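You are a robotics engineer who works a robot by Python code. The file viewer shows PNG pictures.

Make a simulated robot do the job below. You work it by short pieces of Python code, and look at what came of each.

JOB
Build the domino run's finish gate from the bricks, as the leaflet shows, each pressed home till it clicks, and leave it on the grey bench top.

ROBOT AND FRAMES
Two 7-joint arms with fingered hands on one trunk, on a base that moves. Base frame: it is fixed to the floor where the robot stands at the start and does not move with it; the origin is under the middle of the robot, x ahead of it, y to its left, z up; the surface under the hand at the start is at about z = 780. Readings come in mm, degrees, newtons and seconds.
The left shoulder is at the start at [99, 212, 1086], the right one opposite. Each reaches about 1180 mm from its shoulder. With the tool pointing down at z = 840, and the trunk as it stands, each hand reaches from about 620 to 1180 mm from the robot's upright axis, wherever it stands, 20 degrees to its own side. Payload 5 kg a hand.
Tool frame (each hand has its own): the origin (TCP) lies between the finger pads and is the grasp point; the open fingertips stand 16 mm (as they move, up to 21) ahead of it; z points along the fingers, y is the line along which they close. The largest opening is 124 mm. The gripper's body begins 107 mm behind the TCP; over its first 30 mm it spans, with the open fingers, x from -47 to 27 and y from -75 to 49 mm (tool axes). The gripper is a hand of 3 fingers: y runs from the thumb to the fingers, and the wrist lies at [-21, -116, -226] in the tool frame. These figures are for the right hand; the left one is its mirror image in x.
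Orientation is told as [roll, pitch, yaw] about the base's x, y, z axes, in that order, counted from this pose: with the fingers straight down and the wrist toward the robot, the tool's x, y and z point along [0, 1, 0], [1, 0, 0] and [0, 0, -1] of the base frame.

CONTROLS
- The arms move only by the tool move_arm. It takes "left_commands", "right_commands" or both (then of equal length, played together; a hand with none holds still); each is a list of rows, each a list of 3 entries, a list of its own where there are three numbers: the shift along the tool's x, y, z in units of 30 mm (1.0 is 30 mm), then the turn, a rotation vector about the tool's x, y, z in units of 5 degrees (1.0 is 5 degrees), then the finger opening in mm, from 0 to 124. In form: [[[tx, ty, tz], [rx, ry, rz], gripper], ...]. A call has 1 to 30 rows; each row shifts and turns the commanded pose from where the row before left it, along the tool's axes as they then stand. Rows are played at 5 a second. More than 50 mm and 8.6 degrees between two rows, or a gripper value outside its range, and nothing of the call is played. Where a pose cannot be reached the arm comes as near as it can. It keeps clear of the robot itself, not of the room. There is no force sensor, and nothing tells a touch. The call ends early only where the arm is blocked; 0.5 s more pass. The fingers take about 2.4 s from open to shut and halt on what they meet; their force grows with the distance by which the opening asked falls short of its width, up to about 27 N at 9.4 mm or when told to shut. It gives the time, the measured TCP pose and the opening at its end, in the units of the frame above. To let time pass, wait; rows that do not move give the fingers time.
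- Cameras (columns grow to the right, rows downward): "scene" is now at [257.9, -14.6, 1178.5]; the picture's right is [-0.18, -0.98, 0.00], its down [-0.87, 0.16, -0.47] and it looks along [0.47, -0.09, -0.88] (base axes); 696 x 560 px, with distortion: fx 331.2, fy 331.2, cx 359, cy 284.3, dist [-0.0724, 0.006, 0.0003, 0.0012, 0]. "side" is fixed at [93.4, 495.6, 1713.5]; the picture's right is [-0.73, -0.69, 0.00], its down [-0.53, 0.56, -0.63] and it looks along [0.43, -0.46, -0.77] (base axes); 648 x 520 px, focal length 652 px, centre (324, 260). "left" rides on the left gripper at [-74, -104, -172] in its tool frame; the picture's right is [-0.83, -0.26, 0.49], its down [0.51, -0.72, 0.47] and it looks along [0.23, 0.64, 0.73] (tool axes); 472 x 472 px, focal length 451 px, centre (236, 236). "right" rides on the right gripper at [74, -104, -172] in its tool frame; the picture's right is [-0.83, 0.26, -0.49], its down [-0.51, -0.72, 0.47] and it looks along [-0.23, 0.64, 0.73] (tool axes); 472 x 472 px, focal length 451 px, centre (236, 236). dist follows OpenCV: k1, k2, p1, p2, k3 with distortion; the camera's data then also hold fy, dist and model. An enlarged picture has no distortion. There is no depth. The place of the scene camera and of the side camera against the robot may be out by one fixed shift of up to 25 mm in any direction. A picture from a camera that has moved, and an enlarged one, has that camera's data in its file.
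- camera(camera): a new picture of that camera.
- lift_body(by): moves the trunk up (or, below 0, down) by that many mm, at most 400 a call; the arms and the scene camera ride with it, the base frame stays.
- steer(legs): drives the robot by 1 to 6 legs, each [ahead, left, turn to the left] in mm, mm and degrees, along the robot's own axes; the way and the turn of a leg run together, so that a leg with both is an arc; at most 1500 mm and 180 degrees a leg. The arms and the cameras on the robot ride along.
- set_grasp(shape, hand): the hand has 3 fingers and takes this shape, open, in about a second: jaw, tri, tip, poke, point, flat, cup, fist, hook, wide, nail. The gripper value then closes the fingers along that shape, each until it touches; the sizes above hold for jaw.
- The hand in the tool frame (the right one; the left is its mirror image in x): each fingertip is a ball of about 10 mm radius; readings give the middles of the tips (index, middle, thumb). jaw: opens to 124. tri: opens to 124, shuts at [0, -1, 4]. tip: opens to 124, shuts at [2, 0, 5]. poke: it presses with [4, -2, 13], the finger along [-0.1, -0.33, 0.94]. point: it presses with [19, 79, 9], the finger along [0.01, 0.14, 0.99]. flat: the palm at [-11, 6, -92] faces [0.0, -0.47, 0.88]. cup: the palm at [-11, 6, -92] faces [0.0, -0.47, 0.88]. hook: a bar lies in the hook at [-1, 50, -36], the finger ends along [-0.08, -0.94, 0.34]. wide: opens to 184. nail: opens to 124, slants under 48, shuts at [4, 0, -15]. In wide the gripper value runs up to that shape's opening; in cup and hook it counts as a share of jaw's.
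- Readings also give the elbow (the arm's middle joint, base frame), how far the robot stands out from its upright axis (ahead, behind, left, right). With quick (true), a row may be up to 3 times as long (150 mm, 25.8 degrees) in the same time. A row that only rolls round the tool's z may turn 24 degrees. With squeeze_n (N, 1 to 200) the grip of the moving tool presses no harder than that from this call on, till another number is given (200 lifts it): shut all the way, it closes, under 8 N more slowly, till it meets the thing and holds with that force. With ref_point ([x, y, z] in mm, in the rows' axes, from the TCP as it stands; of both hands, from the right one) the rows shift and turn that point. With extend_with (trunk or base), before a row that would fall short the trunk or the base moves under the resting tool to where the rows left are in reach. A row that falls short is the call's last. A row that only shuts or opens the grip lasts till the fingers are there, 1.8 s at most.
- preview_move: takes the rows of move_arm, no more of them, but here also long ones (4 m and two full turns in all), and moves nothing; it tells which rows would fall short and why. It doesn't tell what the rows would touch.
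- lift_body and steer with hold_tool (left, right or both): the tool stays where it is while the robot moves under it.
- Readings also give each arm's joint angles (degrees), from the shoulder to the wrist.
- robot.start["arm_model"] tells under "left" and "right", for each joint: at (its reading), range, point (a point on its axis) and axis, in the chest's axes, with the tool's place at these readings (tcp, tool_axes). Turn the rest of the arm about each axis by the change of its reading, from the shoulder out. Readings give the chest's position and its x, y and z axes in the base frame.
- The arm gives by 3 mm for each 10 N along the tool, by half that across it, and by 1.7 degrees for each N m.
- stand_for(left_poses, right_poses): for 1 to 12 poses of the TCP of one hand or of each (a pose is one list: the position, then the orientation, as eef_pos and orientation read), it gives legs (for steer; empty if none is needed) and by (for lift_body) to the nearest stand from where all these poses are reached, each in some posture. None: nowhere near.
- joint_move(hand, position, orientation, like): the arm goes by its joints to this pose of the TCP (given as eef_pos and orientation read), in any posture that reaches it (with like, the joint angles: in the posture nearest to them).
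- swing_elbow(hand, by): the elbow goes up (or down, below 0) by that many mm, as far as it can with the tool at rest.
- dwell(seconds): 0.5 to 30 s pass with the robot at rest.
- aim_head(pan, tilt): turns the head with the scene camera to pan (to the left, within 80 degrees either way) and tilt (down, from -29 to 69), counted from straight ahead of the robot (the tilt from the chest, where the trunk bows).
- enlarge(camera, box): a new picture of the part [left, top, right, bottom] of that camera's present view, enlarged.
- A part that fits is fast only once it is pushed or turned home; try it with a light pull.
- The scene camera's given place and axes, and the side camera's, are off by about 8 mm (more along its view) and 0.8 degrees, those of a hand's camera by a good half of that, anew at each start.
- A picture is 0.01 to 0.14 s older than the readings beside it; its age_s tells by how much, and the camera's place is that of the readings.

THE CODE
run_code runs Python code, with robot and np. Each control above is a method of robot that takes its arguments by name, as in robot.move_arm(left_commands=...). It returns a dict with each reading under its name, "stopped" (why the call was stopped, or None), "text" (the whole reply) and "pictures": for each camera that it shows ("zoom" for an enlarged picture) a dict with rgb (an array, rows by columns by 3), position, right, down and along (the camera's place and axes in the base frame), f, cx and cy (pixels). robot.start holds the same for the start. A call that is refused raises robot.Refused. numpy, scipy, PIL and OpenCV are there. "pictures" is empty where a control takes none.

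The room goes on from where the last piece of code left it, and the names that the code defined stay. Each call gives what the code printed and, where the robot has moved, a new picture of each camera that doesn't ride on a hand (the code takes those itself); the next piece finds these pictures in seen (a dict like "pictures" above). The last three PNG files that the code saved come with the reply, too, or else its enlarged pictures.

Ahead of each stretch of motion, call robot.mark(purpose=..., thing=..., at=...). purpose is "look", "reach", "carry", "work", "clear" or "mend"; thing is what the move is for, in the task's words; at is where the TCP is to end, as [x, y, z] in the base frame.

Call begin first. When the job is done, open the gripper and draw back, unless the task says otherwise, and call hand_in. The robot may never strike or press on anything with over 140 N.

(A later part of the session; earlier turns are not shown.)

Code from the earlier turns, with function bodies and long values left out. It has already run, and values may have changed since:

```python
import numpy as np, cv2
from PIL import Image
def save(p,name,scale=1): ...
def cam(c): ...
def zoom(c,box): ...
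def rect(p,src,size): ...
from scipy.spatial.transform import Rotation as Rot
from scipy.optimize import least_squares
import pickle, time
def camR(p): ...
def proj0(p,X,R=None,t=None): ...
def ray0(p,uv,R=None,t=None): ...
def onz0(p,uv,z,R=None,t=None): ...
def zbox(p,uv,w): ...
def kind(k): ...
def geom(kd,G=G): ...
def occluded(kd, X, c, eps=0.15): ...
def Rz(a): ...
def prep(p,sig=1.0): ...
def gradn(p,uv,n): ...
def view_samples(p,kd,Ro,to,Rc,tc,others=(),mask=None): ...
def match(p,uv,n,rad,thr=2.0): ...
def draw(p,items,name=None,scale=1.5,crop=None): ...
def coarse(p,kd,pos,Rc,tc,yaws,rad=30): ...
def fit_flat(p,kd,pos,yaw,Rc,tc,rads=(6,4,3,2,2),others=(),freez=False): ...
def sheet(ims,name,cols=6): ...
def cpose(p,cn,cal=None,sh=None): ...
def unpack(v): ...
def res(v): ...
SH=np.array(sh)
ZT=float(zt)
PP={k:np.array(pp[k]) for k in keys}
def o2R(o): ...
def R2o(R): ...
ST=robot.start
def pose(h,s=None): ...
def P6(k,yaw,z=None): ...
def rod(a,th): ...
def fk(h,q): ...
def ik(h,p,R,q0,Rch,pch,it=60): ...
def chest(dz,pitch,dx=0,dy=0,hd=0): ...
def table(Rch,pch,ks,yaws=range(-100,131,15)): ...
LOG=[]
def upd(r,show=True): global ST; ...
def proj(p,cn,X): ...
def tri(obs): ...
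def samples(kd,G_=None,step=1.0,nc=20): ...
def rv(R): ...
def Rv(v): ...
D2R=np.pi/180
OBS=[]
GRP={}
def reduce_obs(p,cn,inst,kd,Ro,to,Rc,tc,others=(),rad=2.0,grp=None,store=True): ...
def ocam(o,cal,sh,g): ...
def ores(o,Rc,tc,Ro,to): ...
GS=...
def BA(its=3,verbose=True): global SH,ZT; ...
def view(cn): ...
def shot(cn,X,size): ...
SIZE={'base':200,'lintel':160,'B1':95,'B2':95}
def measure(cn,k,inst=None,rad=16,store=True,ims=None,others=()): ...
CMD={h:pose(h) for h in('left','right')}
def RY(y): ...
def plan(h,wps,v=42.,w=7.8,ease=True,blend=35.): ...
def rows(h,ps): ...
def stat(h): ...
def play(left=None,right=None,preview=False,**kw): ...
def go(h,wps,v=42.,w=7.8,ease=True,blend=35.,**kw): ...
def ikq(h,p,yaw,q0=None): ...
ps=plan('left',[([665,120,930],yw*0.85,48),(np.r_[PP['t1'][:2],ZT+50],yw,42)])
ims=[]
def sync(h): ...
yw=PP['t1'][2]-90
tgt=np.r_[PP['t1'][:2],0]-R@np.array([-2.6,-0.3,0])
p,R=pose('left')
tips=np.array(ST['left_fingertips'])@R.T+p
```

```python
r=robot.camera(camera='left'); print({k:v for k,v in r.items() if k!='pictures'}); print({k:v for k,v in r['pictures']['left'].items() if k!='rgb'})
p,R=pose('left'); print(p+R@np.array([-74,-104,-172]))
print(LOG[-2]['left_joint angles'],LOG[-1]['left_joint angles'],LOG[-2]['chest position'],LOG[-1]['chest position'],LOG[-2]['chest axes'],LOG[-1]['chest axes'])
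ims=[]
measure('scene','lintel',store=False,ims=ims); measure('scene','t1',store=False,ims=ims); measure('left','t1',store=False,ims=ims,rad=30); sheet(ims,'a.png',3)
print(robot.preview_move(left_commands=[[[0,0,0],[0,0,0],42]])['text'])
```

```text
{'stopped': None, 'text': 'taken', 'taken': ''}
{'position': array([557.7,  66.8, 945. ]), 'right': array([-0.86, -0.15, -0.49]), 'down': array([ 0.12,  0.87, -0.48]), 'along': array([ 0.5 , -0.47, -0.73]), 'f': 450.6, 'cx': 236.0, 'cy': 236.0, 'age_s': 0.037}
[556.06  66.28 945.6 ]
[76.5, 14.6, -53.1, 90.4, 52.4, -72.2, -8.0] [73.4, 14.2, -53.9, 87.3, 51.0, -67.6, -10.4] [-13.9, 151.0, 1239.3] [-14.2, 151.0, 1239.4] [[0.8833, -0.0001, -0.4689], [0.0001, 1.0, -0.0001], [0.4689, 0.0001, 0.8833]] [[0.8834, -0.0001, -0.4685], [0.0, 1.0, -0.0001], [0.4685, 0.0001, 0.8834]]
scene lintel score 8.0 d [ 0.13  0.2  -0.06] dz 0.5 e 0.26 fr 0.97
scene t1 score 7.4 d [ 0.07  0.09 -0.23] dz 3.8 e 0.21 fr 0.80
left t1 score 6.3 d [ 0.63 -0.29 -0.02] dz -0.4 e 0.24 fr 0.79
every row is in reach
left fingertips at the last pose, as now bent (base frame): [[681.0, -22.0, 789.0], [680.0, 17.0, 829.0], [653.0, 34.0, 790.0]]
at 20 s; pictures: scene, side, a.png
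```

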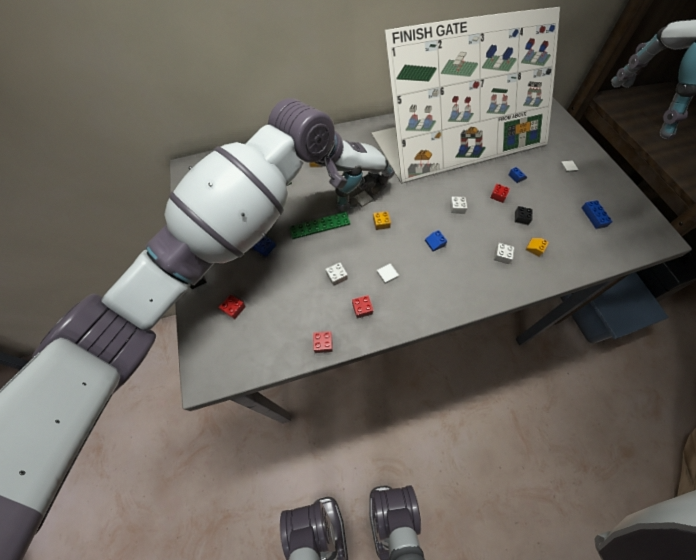

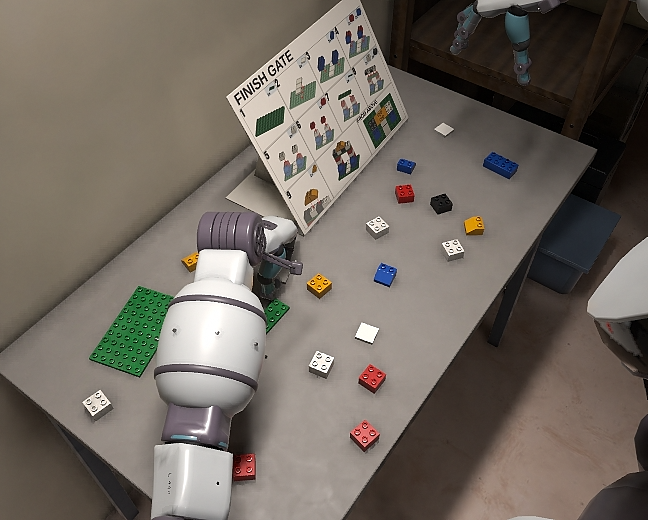

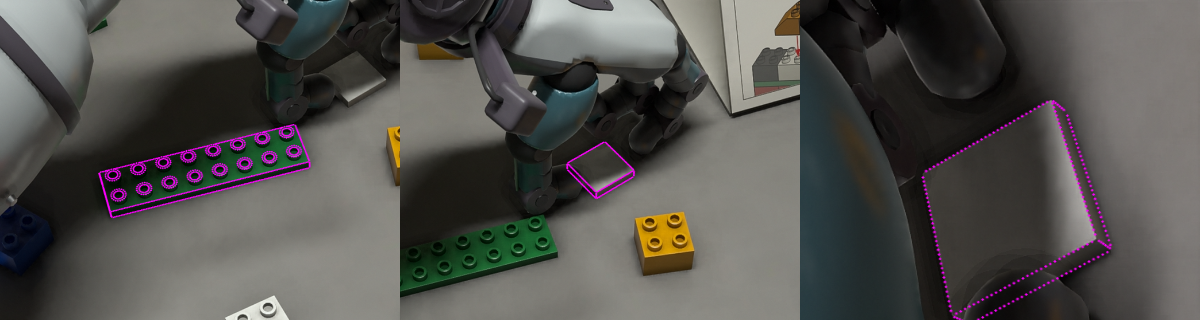

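```python
seenk=set()
for o in OBS:
    if o['cn'] in('left','right') and o['grp'] not in seenk:
        seenk.add(o['grp']); h=o['cn']
        s=robot.start if o['grp'][1]==0 else [l for l in LOG if l['time_s']==o['grp'][1]][-1]
        p,R=pose(h,s); print(o['grp'],R.T@(o['tg']-p),rv(R.T@o['Rg'])/D2R)
for l in LOG[-2:]:
    p,R,_,_=fk('left',np.array(l['left_joint angles'])); Rc=np.array(l['chest axes']).T; print(Rc@p+l['chest position'],R2o(Rc@R),l['left_eef_pos'],l['left_orientation'])
print({k:v for k,v in LOG[-1].items() if k=='text'})
```

```text
('right', 0) [  74.32 -102.53 -171.5 ] [-31.91  48.77 144.06]
('left', 0) [ -74.8  -103.7  -171.02] [ -31.76  -49.01 -144.15]
('right', 11.3) [  73.92 -102.07 -170.58] [-31.75  49.03 144.15]
('left', 18.3) [ -75.03 -103.81 -169.93] [ -31.77  -48.96 -144.26]
('left', 19.6) [ -72.31 -103.72 -171.4 ] [ -31.79  -48.89 -144.21]
[670.89  10.11 827.72] [  0.25   0.17 -62.94] [671.3, 12.2, 827.8] [0.3, 0.2, -62.9]
[671.13   7.44 775.19] [ -0.13  -0.37 -62.69] [669.7, 6.4, 774.2] [-0.1, -0.4, -62.8]
{'text': "time_s: 19.6\nleft_eef_pos: [669.7, 6.4, 774.2]\nleft_orientation: [-0.1, -0.4, -62.8]\nleft_width: 43.1\nleft_shape: nail\nleft_fingertips: [[-3.6, 30.9, -14.6], [13.8, -4.5, -56.1], [-3.2, -32.3, -15.7]]\nleft_joint angles: [73.4, 14.2, -53.9, 87.3, 51.0, -67.6, -10.4]\nleft_elbow: [352.9, 454.9, 915.4]\nright_eef_pos: [588.9, -470.2, 1031.5]\nright_orientation: [0.0, -0.1, -1.8]\nright_width: 124.1\nright_shape: jaw\nright_fingertips: [[9.3, 70.8, 3.8], [-16.0, 72.2, 4.7], [0.5, -71.5, 1.8]]\nright_joint angles: [49.6, 92.2, -20.4, 102.1, 82.6, -54.8, 16.1]\nright_elbow: [32.9, -540.1, 1247.9]\nleft joints allow a turn about the tool's z of: [160.0, -130.0]\ntrunk travel left (down, up): [-424.0, 139.0]\nrobot x, y, heading: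 [-71.7, 154.1, -0.1]\nstands out: [792.0, 262.0, 392.0, 772.0]\nchest position: [-14.2, 151.0, 1239.4]\nchest axes: [[0.8834, -0.0001, -0.4685], [0.0, 1.0, -0.0001], [0.4685, 0.0001, 0.8834]]\nhead pan, tilt: [-10.4, 61.8]"}
at 20 s; pictures: none, as the robot has not moved
```

```python
measure('left','t1',rad=30); measure('left','w3',rad=30)
BA()
MR={'left':Rv(np.array([-31.77,-48.95,-144.2])*D2R),'right':Rv(np.array([-31.77,48.95,144.2])*D2R)}; MT={'left':np.array([-74.,-104,-172]),'right':np.array([74.,-104,-172])}
def report():
  seenk=set()
  for o in OBS:
    if o['cn'] in('left','right') and o['grp'] not in seenk:
        seenk.add(o['grp']); h=o['cn']
        s=robot.start if o['grp'][1]==0 else [l for l in LOG if l['time_s']==o['grp'][1]][-1]
        Rc,tc=ocam(o,np.zeros(6),SH,GRP[o['grp']]); Rt=Rc@MR[h].T; pt=tc-Rt@MT[h]
        Rg=o['Rg']@MR[h].T; pg=o['tg']-Rg@MT[h]
        p,R,_,_=fk(h,np.array(s[h+'_joint angles'])); Rch=np.array(s['chest axes']).T
        print(o['grp'],'vision',pt,R2o(Rt),'cam-v',pg-pt,'eef-v',pose(h,s)[0]-pt,'fk-v',Rch@p+s['chest position']-pt)
report()
```

```text
left t1 score 6.3 d [ 0.63 -0.3  -0.02] dz -0.4 e 0.25 fr 0.78
left w3 score 6.3 d [ 0.6   0.81 -0.08] dz -1.3 e 0.21 fr 0.94
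scene [-0.48  0.29 -0.3   6.03 -5.67 -4.82] [0.04 0.06 0.09 3.45 3.47 3.46]
side [-0.11 -0.14  0.21 -3.18  6.31  2.36] [0.03 0.07 0.08 3.47 3.46 3.45]
left [ 0.2  -0.23 -0.32  0.76  0.96  3.02] [0.09 0.1  0.09 1.22 1.23 1.48]
right [-0.15  0.12 -0.54 -0.49  2.8  -6.43] [0.12 0.1  0.1  1.32 1.49 1.57]
SH [ 14.12 -15.92  10.  ] ZT 778.41 [1.84] chi med 1.0 bad []
('right', 0) vision [ 604.01 -277.33 1035.95] [-0.16  0.07  0.01] cam-v [-0.1  -0.22 -0.09] eef-v [-1.41 -0.17  0.35] fk-v [-1.31  1.33 -1.01]
('left', 0) vision [ 723.97  396.17 1065.47] [-0.09  0.05 -0.02] cam-v [-0.08  0.35  0.33] eef-v [-0.57  1.23  1.23] fk-v [-1.25  2.    0.5 ]
('right', 11.3) vision [ 590.91 -470.71 1029.91] [-0.04 -0.12 -1.75] cam-v [ 0.34  0.26 -0.03] eef-v [-1.81  0.31  1.29] fk-v [-0.76  0.66  0.56]
('left', 18.3) vision [671.24  11.6  825.61] [  0.36   0.22 -62.85] cam-v [-0.77  0.04  0.08] eef-v [0.06 0.6  2.19] fk-v [-0.34 -1.49  2.11]
('left', 19.6) vision [670.92   7.28 773.9 ] [ -0.09  -0.4  -62.79] cam-v [ 0.43 -0.21 -0.34] eef-v [-1.22 -0.88  0.3 ] fk-v [0.21 0.15 1.29]
at 20 s; pictures: 127_zoom.png, 128_zoom.png
```

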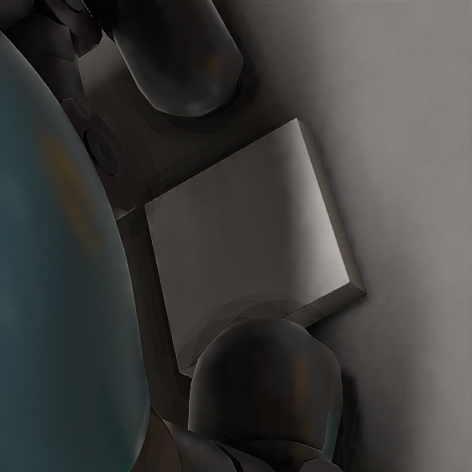

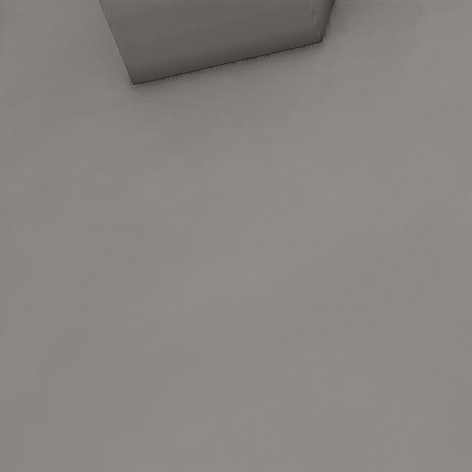

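```python
OBS.pop()
CMD['left']=(CMD['left'][0]+[-0.5,-3.3,-0.3],Rv(np.array([-.35,0,0])*D2R)@CMD['left'][1])
def grip(h,o,n=1,**kw): return play(**{h:[(CMD[h][0],CMD[h][1],o)]*n},**kw)
grip('left',0,squeeze_n=6)
robot.mark(purpose='carry',thing='white tile',at=[790,269,790])
p0=CMD['left'][0]
go('left',[(p0+[0,0,24],None,None)],v=8,ease=False)
p,R=pose('left'); tips=np.array(ST['left_fingertips'])@R.T+p
for cn,sz in(('scene',90),('left',80)):
    z=shot(cn,(tips[0]+tips[2])/2,sz); save(z,cn+'.png',1.3)
```

```text
left t=21.0 pos [670.4   6.2 774.6] ori [-0.1, -0.4, -62.8] err [-0.45 -1.17  0.52] [-0.05 -0.09 -0.03] w 27.1 tips [[-4.8, 21.4, -15.2], [13.3, -4.8, -59.9], [-3.3, -24.4, -17.4]]
left t=22.1 pos [669.3   6.9 797.4] ori [-0.1, -0.3, -62.9] err [-1.55 -0.47 -0.68] [ 0.04 -0.05 -0.13] w 23.6 tips [[-4.7, 21.5, -13.9], [13.3, -3.2, -68.9], [-2.0, -24.7, -16.8]]
at 22 s; pictures: scene, side, scene.png, left.png
```

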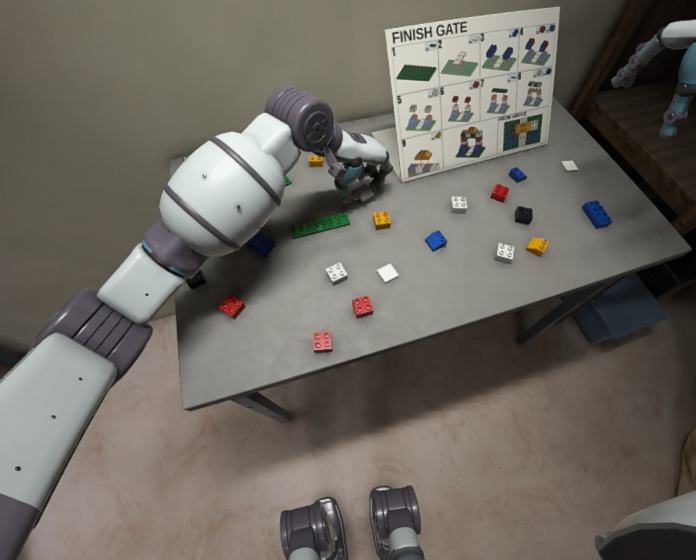

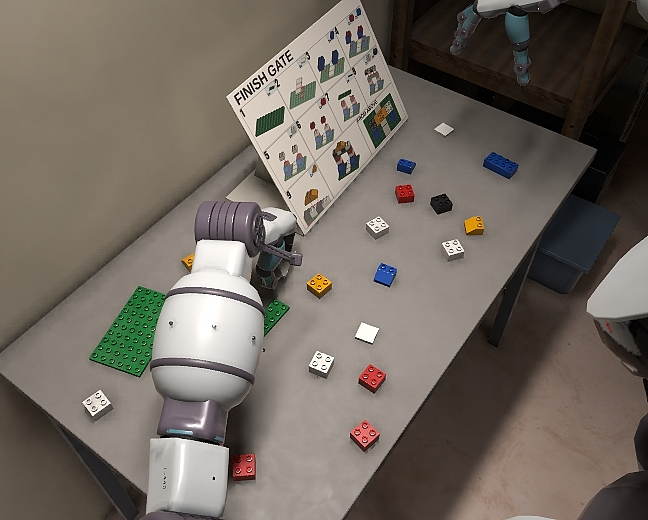

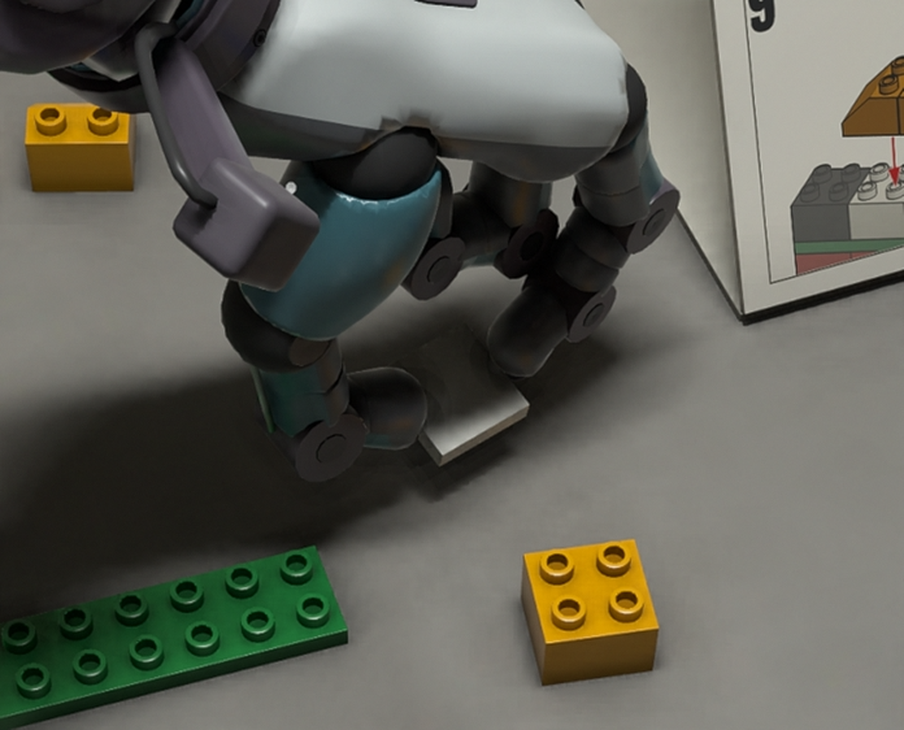

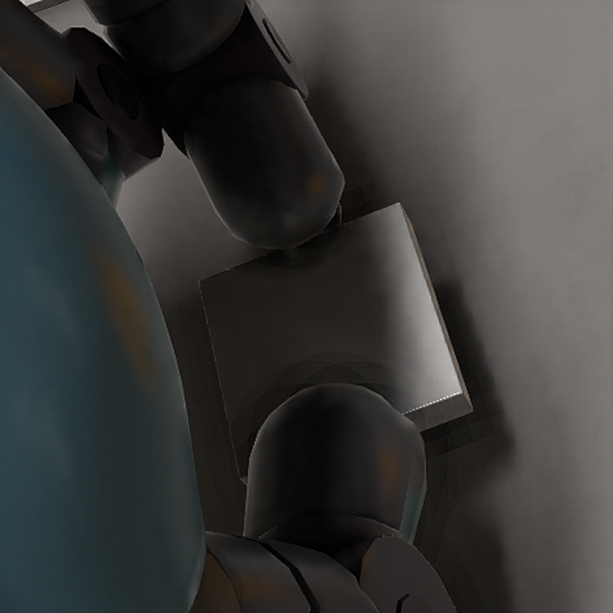

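```python
def toolpose(h):
    p=view(h); R=camR(p)@MR[h].T; return np.array(p['position'],float)-R@MT[h],R
def fingermask(p,Rc,tc,h,extra=()):
    tp,tR=toolpose(h); m=np.ones(p['rgb'].shape[:2],np.uint8); T=np.array(ST[h+'_fingertips'])
    for j,t in enumerate(T):
        sgn=-1 if j==2 else 1
        d=np.array([0,sgn*1.0,-0.2 if j==2 else -0.8]) if ST[h+'_shape']=='nail' else np.array([0,sgn*0.3,-1.])
        for s in np.arange(0,31,5):
            X=tp+tR@(t+s*d/np.linalg.norm(d)); dep=(X-tc)@Rc[:,2]
            if dep<20: continue
            uv=proj0(p,X,Rc,tc)[0]
            cv2.circle(m,(int(uv[0]),int(uv[1])),int((12.5 if j==2 else 11)*p['f']/dep),0,-1)
    return m>0
def fit6(views,kd,R,t,rads=(10,6,4,2.5,2),prior=(6,6,6,4,4,4),others=(),thr=1.5):
    X=samples(kd)[0]; R0_,t0_=R,t; x=np.zeros(6); pr=np.array(prior,float)
    T=lambda x:(Rv(x[:3]*D2R)@R0_,t0_+x[3:])
    for rad in rads:
        R,t=T(x); M=[]
        for p,Rc,tc in views:
            i,uv,n,L=view_samples(p,kd,R,t,Rc,tc,others)
            if len(i)<5: continue
            sc=np.clip(p['f']/np.linalg.norm(t-tc)/5,0.4,1) if rad>2.6 else 1
            ok,m,g=match(p,uv,n,max(rad*sc,1.5),thr); M.append((p,Rc,tc,i[ok],m[ok],n[ok],len(i)))
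        fs=max(.6,rad/4)
        def f(x):
            R,t=T(x); r=np.concatenate([((proj0(p,X[i]@R.T+t,Rc,tc)-m)*n).sum(1) for p,Rc,tc,i,m,n,_ in M])
            return np.r_[np.sign(r)*np.sqrt(np.log1p((r/fs)**2))*fs/1.5,x/pr]
        r=least_squares(f,x); x=r.x
    R,t=T(x); sd=np.sqrt(np.diag(np.linalg.inv(r.jac.T@r.jac)))
    return R,t,dict(sd=sd,fr=[round(float((abs(((proj0(p,X[i]@R.T+t,Rc,tc)-m)*n).sum(1))<1).sum()/N),2) for p,Rc,tc,i,m,n,N in M])
def coarse6(p,kd,R,t,Rc,tc,rad=30,dyaws=(0,),others=()):
    best=(-1,); g=np.arange(-rad,rad+1,2.); D=np.stack(np.meshgrid(g,g),-1).reshape(-1,2)
    for dy in dyaws:
        i,uv,n,L=view_samples(p,kd,Rz(dy)@R,t,Rc,tc,others); st=max(1,len(i)//250); uv=uv[::st]; n=n[::st]
        sc=np.minimum(gradn(p,uv[None]+D[:,None],np.repeat(n[None],len(D),0)),8).mean(1); j=sc.argmax()
        if sc[j]>best[0]: best=(sc[j],dy,D[j])
    c=t+R@[0,0,geom(kd)[3]]; q=onz0(p,proj0(p,c,Rc,tc)[0]+best[2],c[2],Rc,tc)[0]
    return Rz(best[1])@R,t+q-c,best[0]
HELD={}
def eul(R): return Rot.from_matrix(R).as_euler('xyz',degrees=True)
def show(views,items,name='a.png',H=520):
    ims=[]
    for p,Rc,tc in views:
        uv=[view_samples(p,kd,R,t,Rc,tc,[x for x in items if x[2] is not t])[1][::2] for kd,R,t in items]
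        im=draw(p,uv,scale=H/p['rgb'].shape[0]); ims.append(im[:H])
    Image.fromarray(np.hstack(ims)).save(name)
def inhand(h,k,use=('scene',),dyaws=(-6,-3,0,3,6),rad=40):
    tp,tR=toolpose(h); Rr,tr=HELD[h]; R,t=tR@Rr,tp+tR@tr; kd=kind(k); V=[]
    for cn in (h,)+tuple(use):
        p=shot(cn,t+[0,0,geom(kd)[3]/2],SIZE.get(k,70))
        if p is None: continue
        Rc,tc=cpose(p,cn); p['mask']=fingermask(p,Rc,tc,h); V.append((p,Rc,tc))
    R,t,s=coarse6(V[0][0],kd,R,t,*V[0][1:],rad=rad,dyaws=dyaws)
    R,t,info=fit6(V[:1],kd,R,t,prior=(4,4,4,2,2,2)); print('hand only',t,eul(R),info)
    HELD[h]=(tR.T@R,tR.T@(t-tp))
    if len(V)>1:
        R2,t2,info=fit6(V,kd,R,t,rads=(8,5,3,2)); print('all',t2,eul(R2),info)
    print('in tool',HELD[h][1]); show(V,[(kd,R,t)])
    return R,t
def setheld(h,k,tool=None):
    tp,tR=tool or toolpose(h); HELD[h]=(tR.T@Rz(PP[k][2]),tR.T@(np.r_[PP[k][:2],ZT]-tp))
setheld('left','t1',(np.array([670.9,7.3,773.9]),RY(-62.8)))
HELD['left']=(HELD['left'][0],np.array([-0.6,-1.5,-4.0]))
inhand('left','t1')
```

```text
hand only [666.7    9.77 801.58] [-0.28 -0.62 26.92] {'sd': array([0.62, 0.88, 0.26, 0.5 , 0.31, 0.65]), 'fr': [0.57]}
all [665.69  10.28 803.02] [-0.46  1.17 26.67] {'sd': array([0.48, 0.35, 0.23, 0.2 , 0.14, 0.26]), 'fr': [0.59, 0.56]}
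in tool [-1.96 -3.67 -6.65]
at 22 s; pictures: a.png
```

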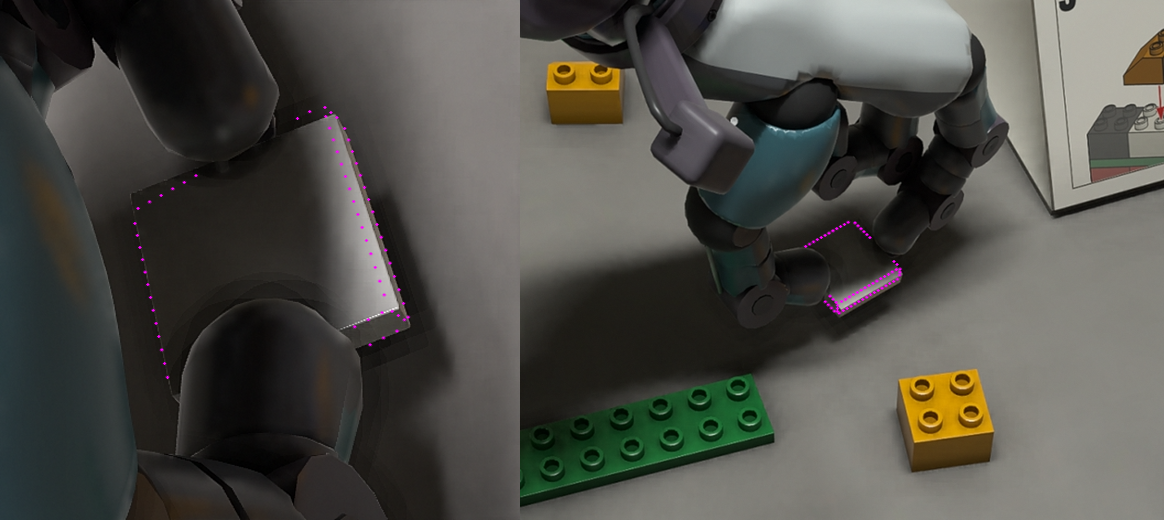

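```python
def score(views,kd,R,t,others=()):
    s=[]
    for p,Rc,tc in views:
        i,uv,n,L=view_samples(p,kd,R,t,Rc,tc,others)
        s.append(np.mean(np.minimum(gradn(p,uv[:,None],n[:,None]),6)) if len(i)>5 else 0)
    return np.array(s)
rng=np.random.default_rng(0)
def multi6(views,kd,R,t,n=12,sd=(3,3,3,1.2,1.2,1.2),prior=(6,6,6,4,4,4),others=()):
    best=None
    for j in range(n):
        d=rng.normal(size=6)*np.array(sd)*(j>0)
        Rj,tj,info=fit6(views,kd,Rv(d[:3]*D2R)@R,t+d[3:],prior=prior,others=others,rads=(12,7,4,2.5,2)); s=score(views,kd,Rj,tj,others); info['s']=s
        if best is None or s.sum()>best[0]: best=(s.sum(),Rj,tj,info)
    return best[1:]
h='left';k='t1';kd=kind(k); tp,tR=toolpose(h); R,t=tR@HELD[h][0],tp+tR@HELD[h][1]; V=[]
for cn in('left','scene'):
    p=shot(cn,t+[0,0,3],70); Rc,tc=cpose(p,cn); p['mask']=fingermask(p,Rc,tc,h); V.append((p,Rc,tc))
t0=time.time()
for VV in(V[:1],V[1:],V):
    R2,t2,info=multi6(VV,kd,R,t,n=20); print(t2,eul(R2),info,time.time()-t0)
show(V,[(kd,R2,t2)],H=700)
```

```text
[670.08   7.8  797.65] [  0.24 -12.79  26.89] {'sd': array([0.51, 0.44, 0.17, 0.23, 0.14, 0.31]), 'fr': [0.95], 's': array([5.62])} 3.2918124198913574
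[667.99   8.58 800.57] [ -0.08 -12.77  26.95] {'sd': array([0.97, 0.85, 0.48, 2.19, 0.53, 2.37]), 'fr': [0.87], 's': array([4.8])} 5.538659572601318
[669.41   8.14 798.67] [ -0.16 -11.86  26.91] {'sd': array([0.51, 0.33, 0.17, 0.16, 0.11, 0.23]), 'fr': [0.87, 0.79], 's': array([5.2 , 4.72])} 10.238150596618652
at 22 s; pictures: a.png
```

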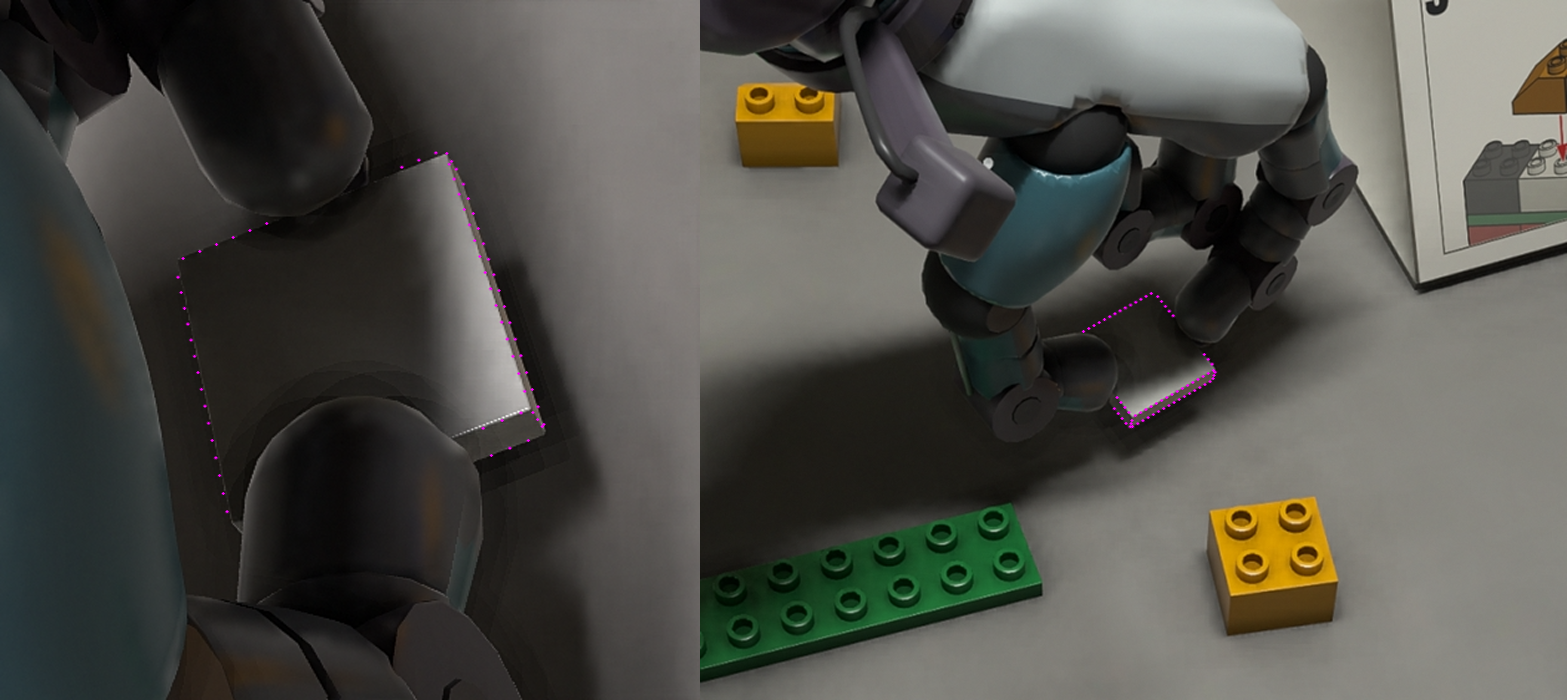

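```python
HELD['left']=(tR.T@Rz(26.9)@Rot.from_euler('y',-12.7,degrees=True).as_matrix(),tR.T@(np.array([670.0,7.85,797.8])-tp)); print(HELD['left'][1])
BASE=PP['base'].copy()
def site(x,y,z,yaw=0,B=None):
    B=BASE if B is None else B
    return Rz(B[2]+yaw),np.r_[B[:2],ZT]+Rz(B[2])@np.array([x,y,z])
def toolfor(h,Rd,td):
    Rr,tr=HELD[h]; R=Rd@Rr.T; return td-R@tr,R
Rd,td=site(0,-32,6.4,-90)
p1,R1=toolfor('left',Rd,td+[0,0,13]); print(p1,R2o(R1))
p0=CMD['left'][0]
ps=plan('left',[(p0+[10,20,40],None,None),(p1+[-10,-20,35],R1,None),(p1,R1,None)],v=34,w=4,blend=25); ps+=ps[-1:]
robot.mark(purpose='carry',thing='white tile',at=(p1-[0,0,9]).tolist())
play(left=ps)
save(view('left'),'l.png',1.5); save(shot('scene',td,200),'s.png',1.3)
print(toolpose('left')[0]-CMD['left'][0])
```

```text
[ 0.11 -0.47 -2.87]
[789.33 268.15 795.04] [-12.72  -0.11 -66.96]
left t=24.9 pos [787.6 269.5 795. ] ori [-13.2, 0.2, -67.0] err [-1.73  1.35 -0.04] [ 0.1   0.56 -0.04] w 23.6 tips [[-4.7, 21.5, -13.9], [13.3, -3.2, -68.9], [-2.0, -24.7, -16.8]]
[-0.81  1.23 -1.55]
at 25 s; pictures: scene, side, l.png, s.png
```

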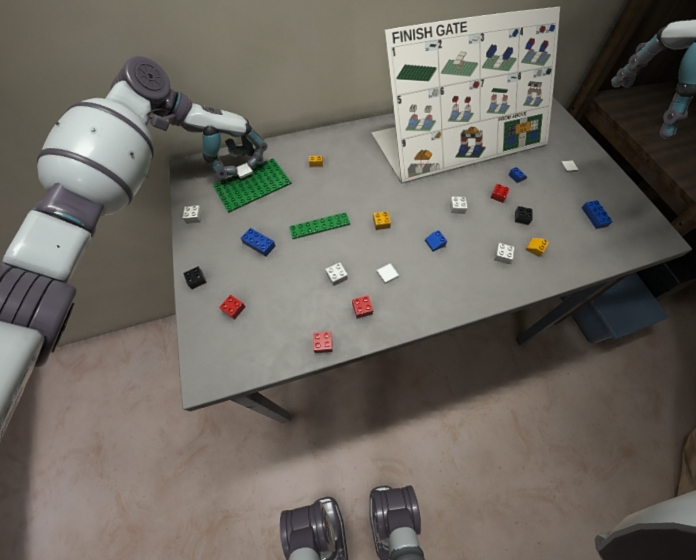

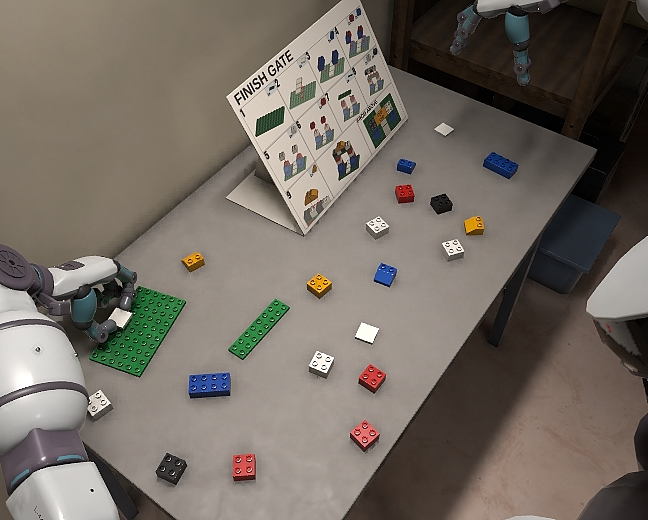

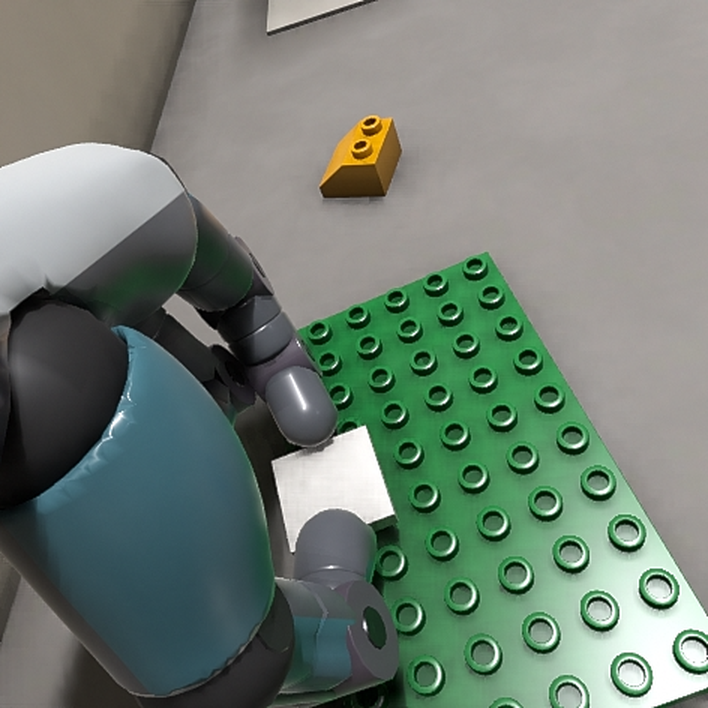

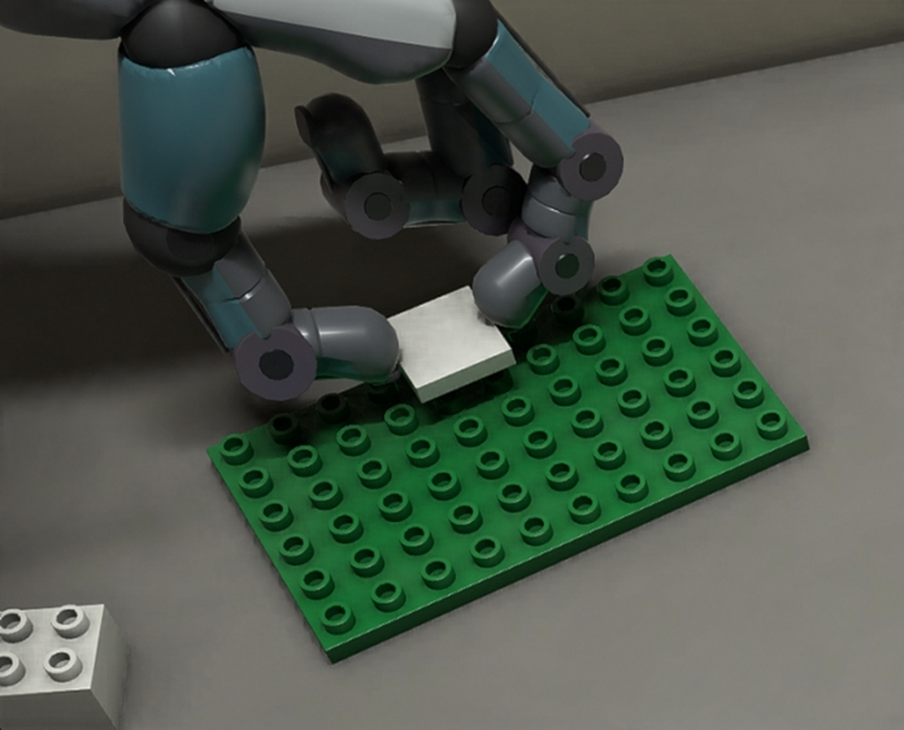

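```python
ASM=[('base',np.eye(3),np.zeros(3))]   # parts in the base plate's frame
def asm_items(R,t): return [(kind(k),R@Rl,t+R@tl) for k,Rl,tl in ASM]
def fit_asm(views,R,t,rads=(6,4,2.5,2),prior=(1,1,2,2,2,2),extra=(),thr=2.0):
    R0_,t0_=R,t; x=np.zeros(6); pr=np.array(prior,float); T=lambda x:(Rv(x[:3]*D2R)@R0_,t0_+x[3:])
    vis=[]
    items=asm_items(R,t)
    for p,Rc,tc in views:
        XX=[];TT=[]
        for j,(kd,Ro,to) in enumerate(items):
            i=view_samples(p,kd,Ro,to,Rc,tc,items[:j]+items[j+1:]+list(extra))[0]; X,Tg,_=samples(kd)
            XX.append(X[i]@ASM[j][1].T+ASM[j][2]); TT.append(Tg[i]@ASM[j][1].T)
        vis.append((np.vstack(XX),np.vstack(TT)))
    for rad in rads:
        R,t=T(x); M=[]
        for (p,Rc,tc),(X,Tg) in zip(views,vis):
            if len(X)<10: continue
            uv=proj0(p,X@R.T+t,Rc,tc); tg=proj0(p,(X+.1*Tg)@R.T+t,Rc,tc)-uv; tg/=np.linalg.norm(tg,axis=1)[:,None]+1e-12; n=np.c_[-tg[:,1],tg[:,0]]
            ok,m,g=match(p,uv,n,rad,thr); M.append((p,Rc,tc,X[ok],m[ok],n[ok],len(X)))
        fs=max(.6,rad/4)
        def f(x):
            R,t=T(x); r=np.concatenate([((proj0(p,X@R.T+t,Rc,tc)-m)*n).sum(1) for p,Rc,tc,X,m,n,_ in M])
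            return np.r_[np.sign(r)*np.sqrt(np.log1p((r/fs)**2))*fs/1.5,x/pr]
        r=least_squares(f,x); x=r.x
    R,t=T(x)
    return R,t,[round(float((abs(((proj0(p,X@R.T+t,Rc,tc)-m)*n).sum(1))<1).sum()/N),2) for p,Rc,tc,X,m,n,N in M]
def getview(cn,X,size,h=None):
    p=shot(cn,X,size)
    if p is None: return None
    Rc,tc=cpose(p,cn)
    if h: p['mask']=fingermask(p,Rc,tc,h)
    return p,Rc,tc
def asm_h(): return max(tl[2]+geom(kind(k))[3] for k,_,tl in ASM)
def locate(h=None,extra=(),cns=('scene',),free=False,rads=(6,4,2.5,2)):
    global BASE
    R,t=site(0,0,0); V=[getview(cn,t+[0,0,asm_h()/2],200,h) for cn in cns]
    R,t,fr=fit_asm(V,R,t,prior=(2,2,2,3,3,3) if free else (.001,.001,2,3,3,.001),extra=extra,rads=rads)
    new=np.r_[t[:2],eul(R)[2]]; print('base',new,'moved',new-BASE,'fr',fr,*(('z %.2f'%(t[2]-ZT),eul(R)[:2]) if free else ()))
    if not free: BASE=new
    return V,R,t
def rel(h,k,Rd,td,cns=('scene','side'),n=8,pic=True,loc=True,size=None):
    """pose of the held (or loose) part k against its seat; Rd,td in the base plate's frame"""
    kd=kind(k); tp,tR=toolpose(h); R,t=tR@HELD[h][0],tp+tR@HELD[h][1]; me=[(kd,R,t)]
    if loc: locate(h,me)
    RB_,tB=site(0,0,0); items=asm_items(RB_,tB); V=[]
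    w=getview(h,(tB+RB_@td)*0.5+0.5*(tB+[0,0,td[2]]),150,h); Ra,ta,fr=fit_asm([w],RB_,tB,rads=(9,6,4,2.5,2),prior=(.3,.3,.3,2,2,2),extra=me)
    dR=RB_@Ra.T; dt=tB-dR@ta; tp,tR=dR@tp+dt,dR@tR; R,t=dR@R,dR@t+dt
    print('handcam fr',fr,'tool',tp,R2o(tR),'vs cmd',tp-CMD[h][0],rv(tR@CMD[h][1].T)/D2R)
    sz=size or SIZE.get(k,70); c=t+[0,0,geom(kd)[3]/2]
    p,Rc,tc=getview(h,c,sz,h); V.append((p,dR@Rc,dR@tc+dt))
    for cn in cns:
        v=getview(cn,c,sz,h)
        if v is not None: V.append(v)
    R,t,info=multi6(V,kd,R,t,n=n,others=items,sd=(2,2,1.5,.8,.8,.8))
    HELD[h]=(tR.T@R,tR.T@(t-tp)); TOOL[h]=(tp,tR)
    e=RB_.T@(t-tB)-td; er=rv(RB_.T@R@Rd.T)/D2R
    print('OFF (u,v,z)',e,'rot',er,'in tool',HELD[h][1],'fr',info['fr'],'sd',info['sd'][3:])
    if pic: show(V,[(kd,R,t)]+items,H=480)
    return R,t
TOOL={}
seat=(Rz(-90),np.array([0,-32,6.4]))
R,t=rel('left','t1',*seat)
```

```text
base [760.43 256.66 112.87] moved [ 0.09  0.22 -0.  ] fr [0.93]
handcam fr [0.54] tool [789.31 269.18 794.48] [-13.01   1.19 -66.82] vs cmd [-0.03  1.04 -0.55] [1.09 0.77 0.14]
OFF (u,v,z) [ 1.12 -0.42 11.73] rot [-1.66 -0.35  0.  ] in tool [ 0.46 -0.85 -2.2 ] fr [0.76, 0.8, 0.98] sd [0.06 0.08 0.1 ]
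at 25 s; pictures: a.png
```

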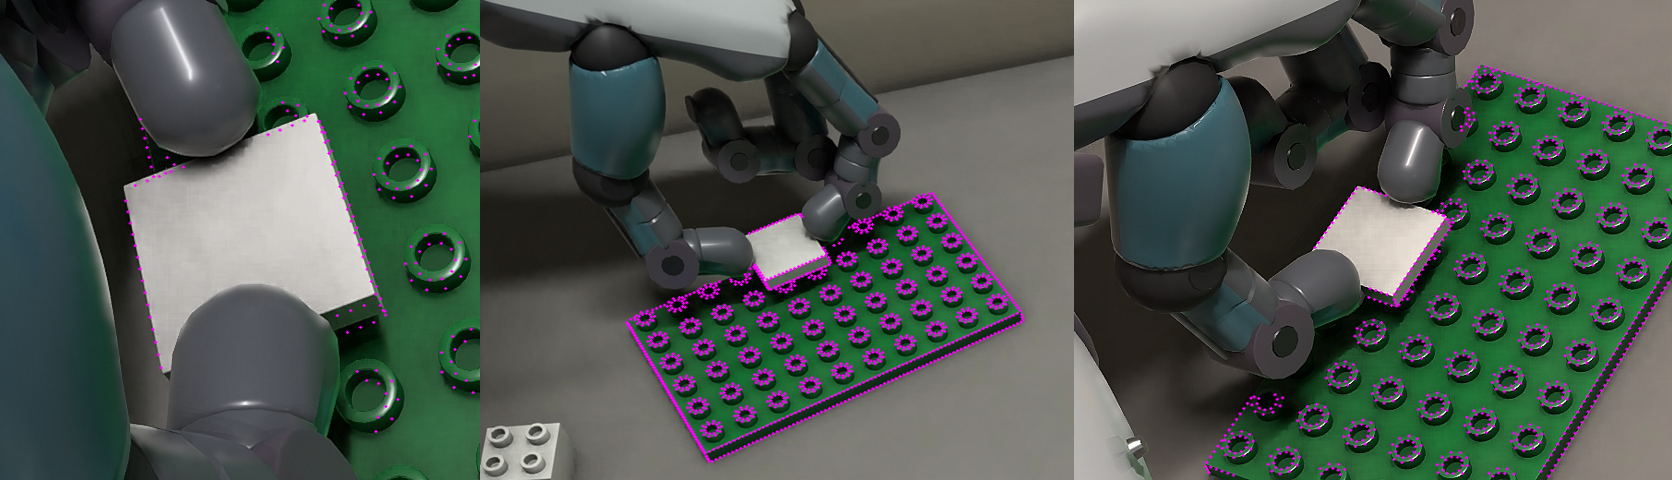

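```python
def coarse_asm(view_,R,t,extra=(),mm=3.0):
    p,Rc,tc=view_; items=asm_items(R,t); UV=[];N=[]
    for j,(kd,Ro,to) in enumerate(items):
        i,uv,n,L=view_samples(p,kd,Ro,to,Rc,tc,items[:j]+items[j+1:]+list(extra)); UV.append(uv); N.append(n)
    uv=np.vstack(UV); n=np.vstack(N); st=max(1,len(uv)//600); uv=uv[::st]; n=n[::st]
    c=t+[0,0,asm_h()/2]; dep=(c-tc)@Rc[:,2]; rad=np.ceil(mm*p['f']/dep)
    g=np.arange(-rad,rad+1,1.); D=np.stack(np.meshgrid(g,g),-1).reshape(-1,2)
    sc=np.minimum(gradn(p,uv[None]+D[:,None],np.repeat(n[None],len(D),0)),10).mean(1); d=D[sc.argmax()]
    return t+Rc[:,:2]@d*dep/p['f']
def handfix(h,td,me=(),store=True):
    RB_,tB=site(0,0,0); tp,tR=toolpose(h)
    w=getview(h,(tB+RB_@td)*0.5+0.5*(tB+[0,0,td[2]]),150,h); t0=coarse_asm(w,RB_,tB,me); best=None
    va=w[1][:,2]
    for dd in(0,-1.5,1.5):
        Ra,ta,fr=fit_asm([w],RB_,t0+dd*(t0-w[2])/np.linalg.norm(t0-w[2]),rads=(3,2.5,2,2),prior=(.06,.06,.06,2,2,2),extra=me)
        if best is None or fr[0]>best[2][0]: best=(Ra,ta,fr)
    Ra,ta,fr=best; dR=RB_@Ra.T; dt=tB-dR@ta; tp2,tR2=dR@tp+dt,dR@tR
    print('handcam fr',fr,'tool',tp2,R2o(tR2),'vs cmd',tp2-CMD[h][0],rv(tR2@CMD[h][1].T)/D2R,'corr',tp2-tp)
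    TOOL[h]=(tp2,tR2); return dR,dt,w
def rel(h,k,Rd,td,cns=('scene','side'),n=6,pic=True,loc=True,size=None,guess=None):
    kd=kind(k); tp,tR=toolpose(h); R,t=guess or (tR@HELD[h][0],tp+tR@HELD[h][1]); me=[(kd,R,t)]
    if loc: locate(h,me)
    RB_,tB=site(0,0,0); items=asm_items(RB_,tB); V=[]
    dR,dt,w=handfix(h,td,me); tp,tR=TOOL[h]
    if guess is None: R,t=dR@R,dR@t+dt
    sz=size or SIZE.get(k,70); c=t+[0,0,geom(kd)[3]/2]
    p,Rc,tc=getview(h,c,sz,h); V.append((p,dR@Rc,dR@tc+dt))
    for cn in cns:
        v=getview(cn,c,sz,h)
        if v is not None: V.append(v)
    R,t,info=multi6(V,kd,R,t,n=n,others=items,sd=(2,2,1.5,.8,.8,.8))
    HELD[h]=(tR.T@R,tR.T@(t-tp))
    e=RB_.T@(t-tB)-td; er=rv(RB_.T@R@Rd.T)/D2R
    print('OFF (u,v,z)',e,'rot',er,'in tool',HELD[h][1],'fr',info['fr'],'sd',info['sd'][3:])
    if pic: show(V,[(kd,R,t)]+items,H=420)
    return R,t
R,t=rel('left','t1',*seat)
```

```text
base [760.43 256.66 112.87] moved [ 0. -0. -0.] fr [0.93]
handcam fr [0.56] tool [789.57 269.58 795.78] [-13.11   0.31 -66.92] vs cmd [0.23 1.44 0.74] [0.24 0.52 0.04] corr [1.05 0.21 2.29]
OFF (u,v,z) [ 0.55 -1.43 10.68] rot [-2.48 -0.2   0.06] in tool [ 1.59  0.05 -0.07] fr [0.36, 0.7, 0.99] sd [0.08 0.09 0.11]
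at 25 s; pictures: a.png
```

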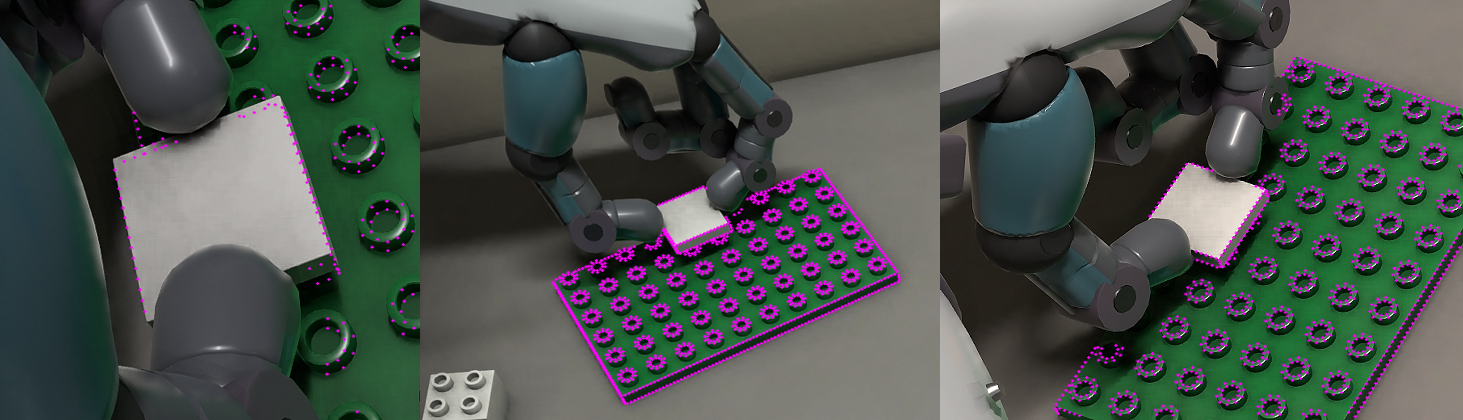

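```python
RB_,tB=site(0,0,0)
z=shot('left',tB+RB_@[-20,10,8],45); save(z,'a.png',2)
w=getview('left',tB+RB_@[0,0,8],150,'left')
save(draw(w[0],[view_samples(w[0],kind('base'),RB_,tB,w[1],w[2])[1]],scale=2),'b.png')
```

```text
at 25 s; pictures: a.png, b.png
```

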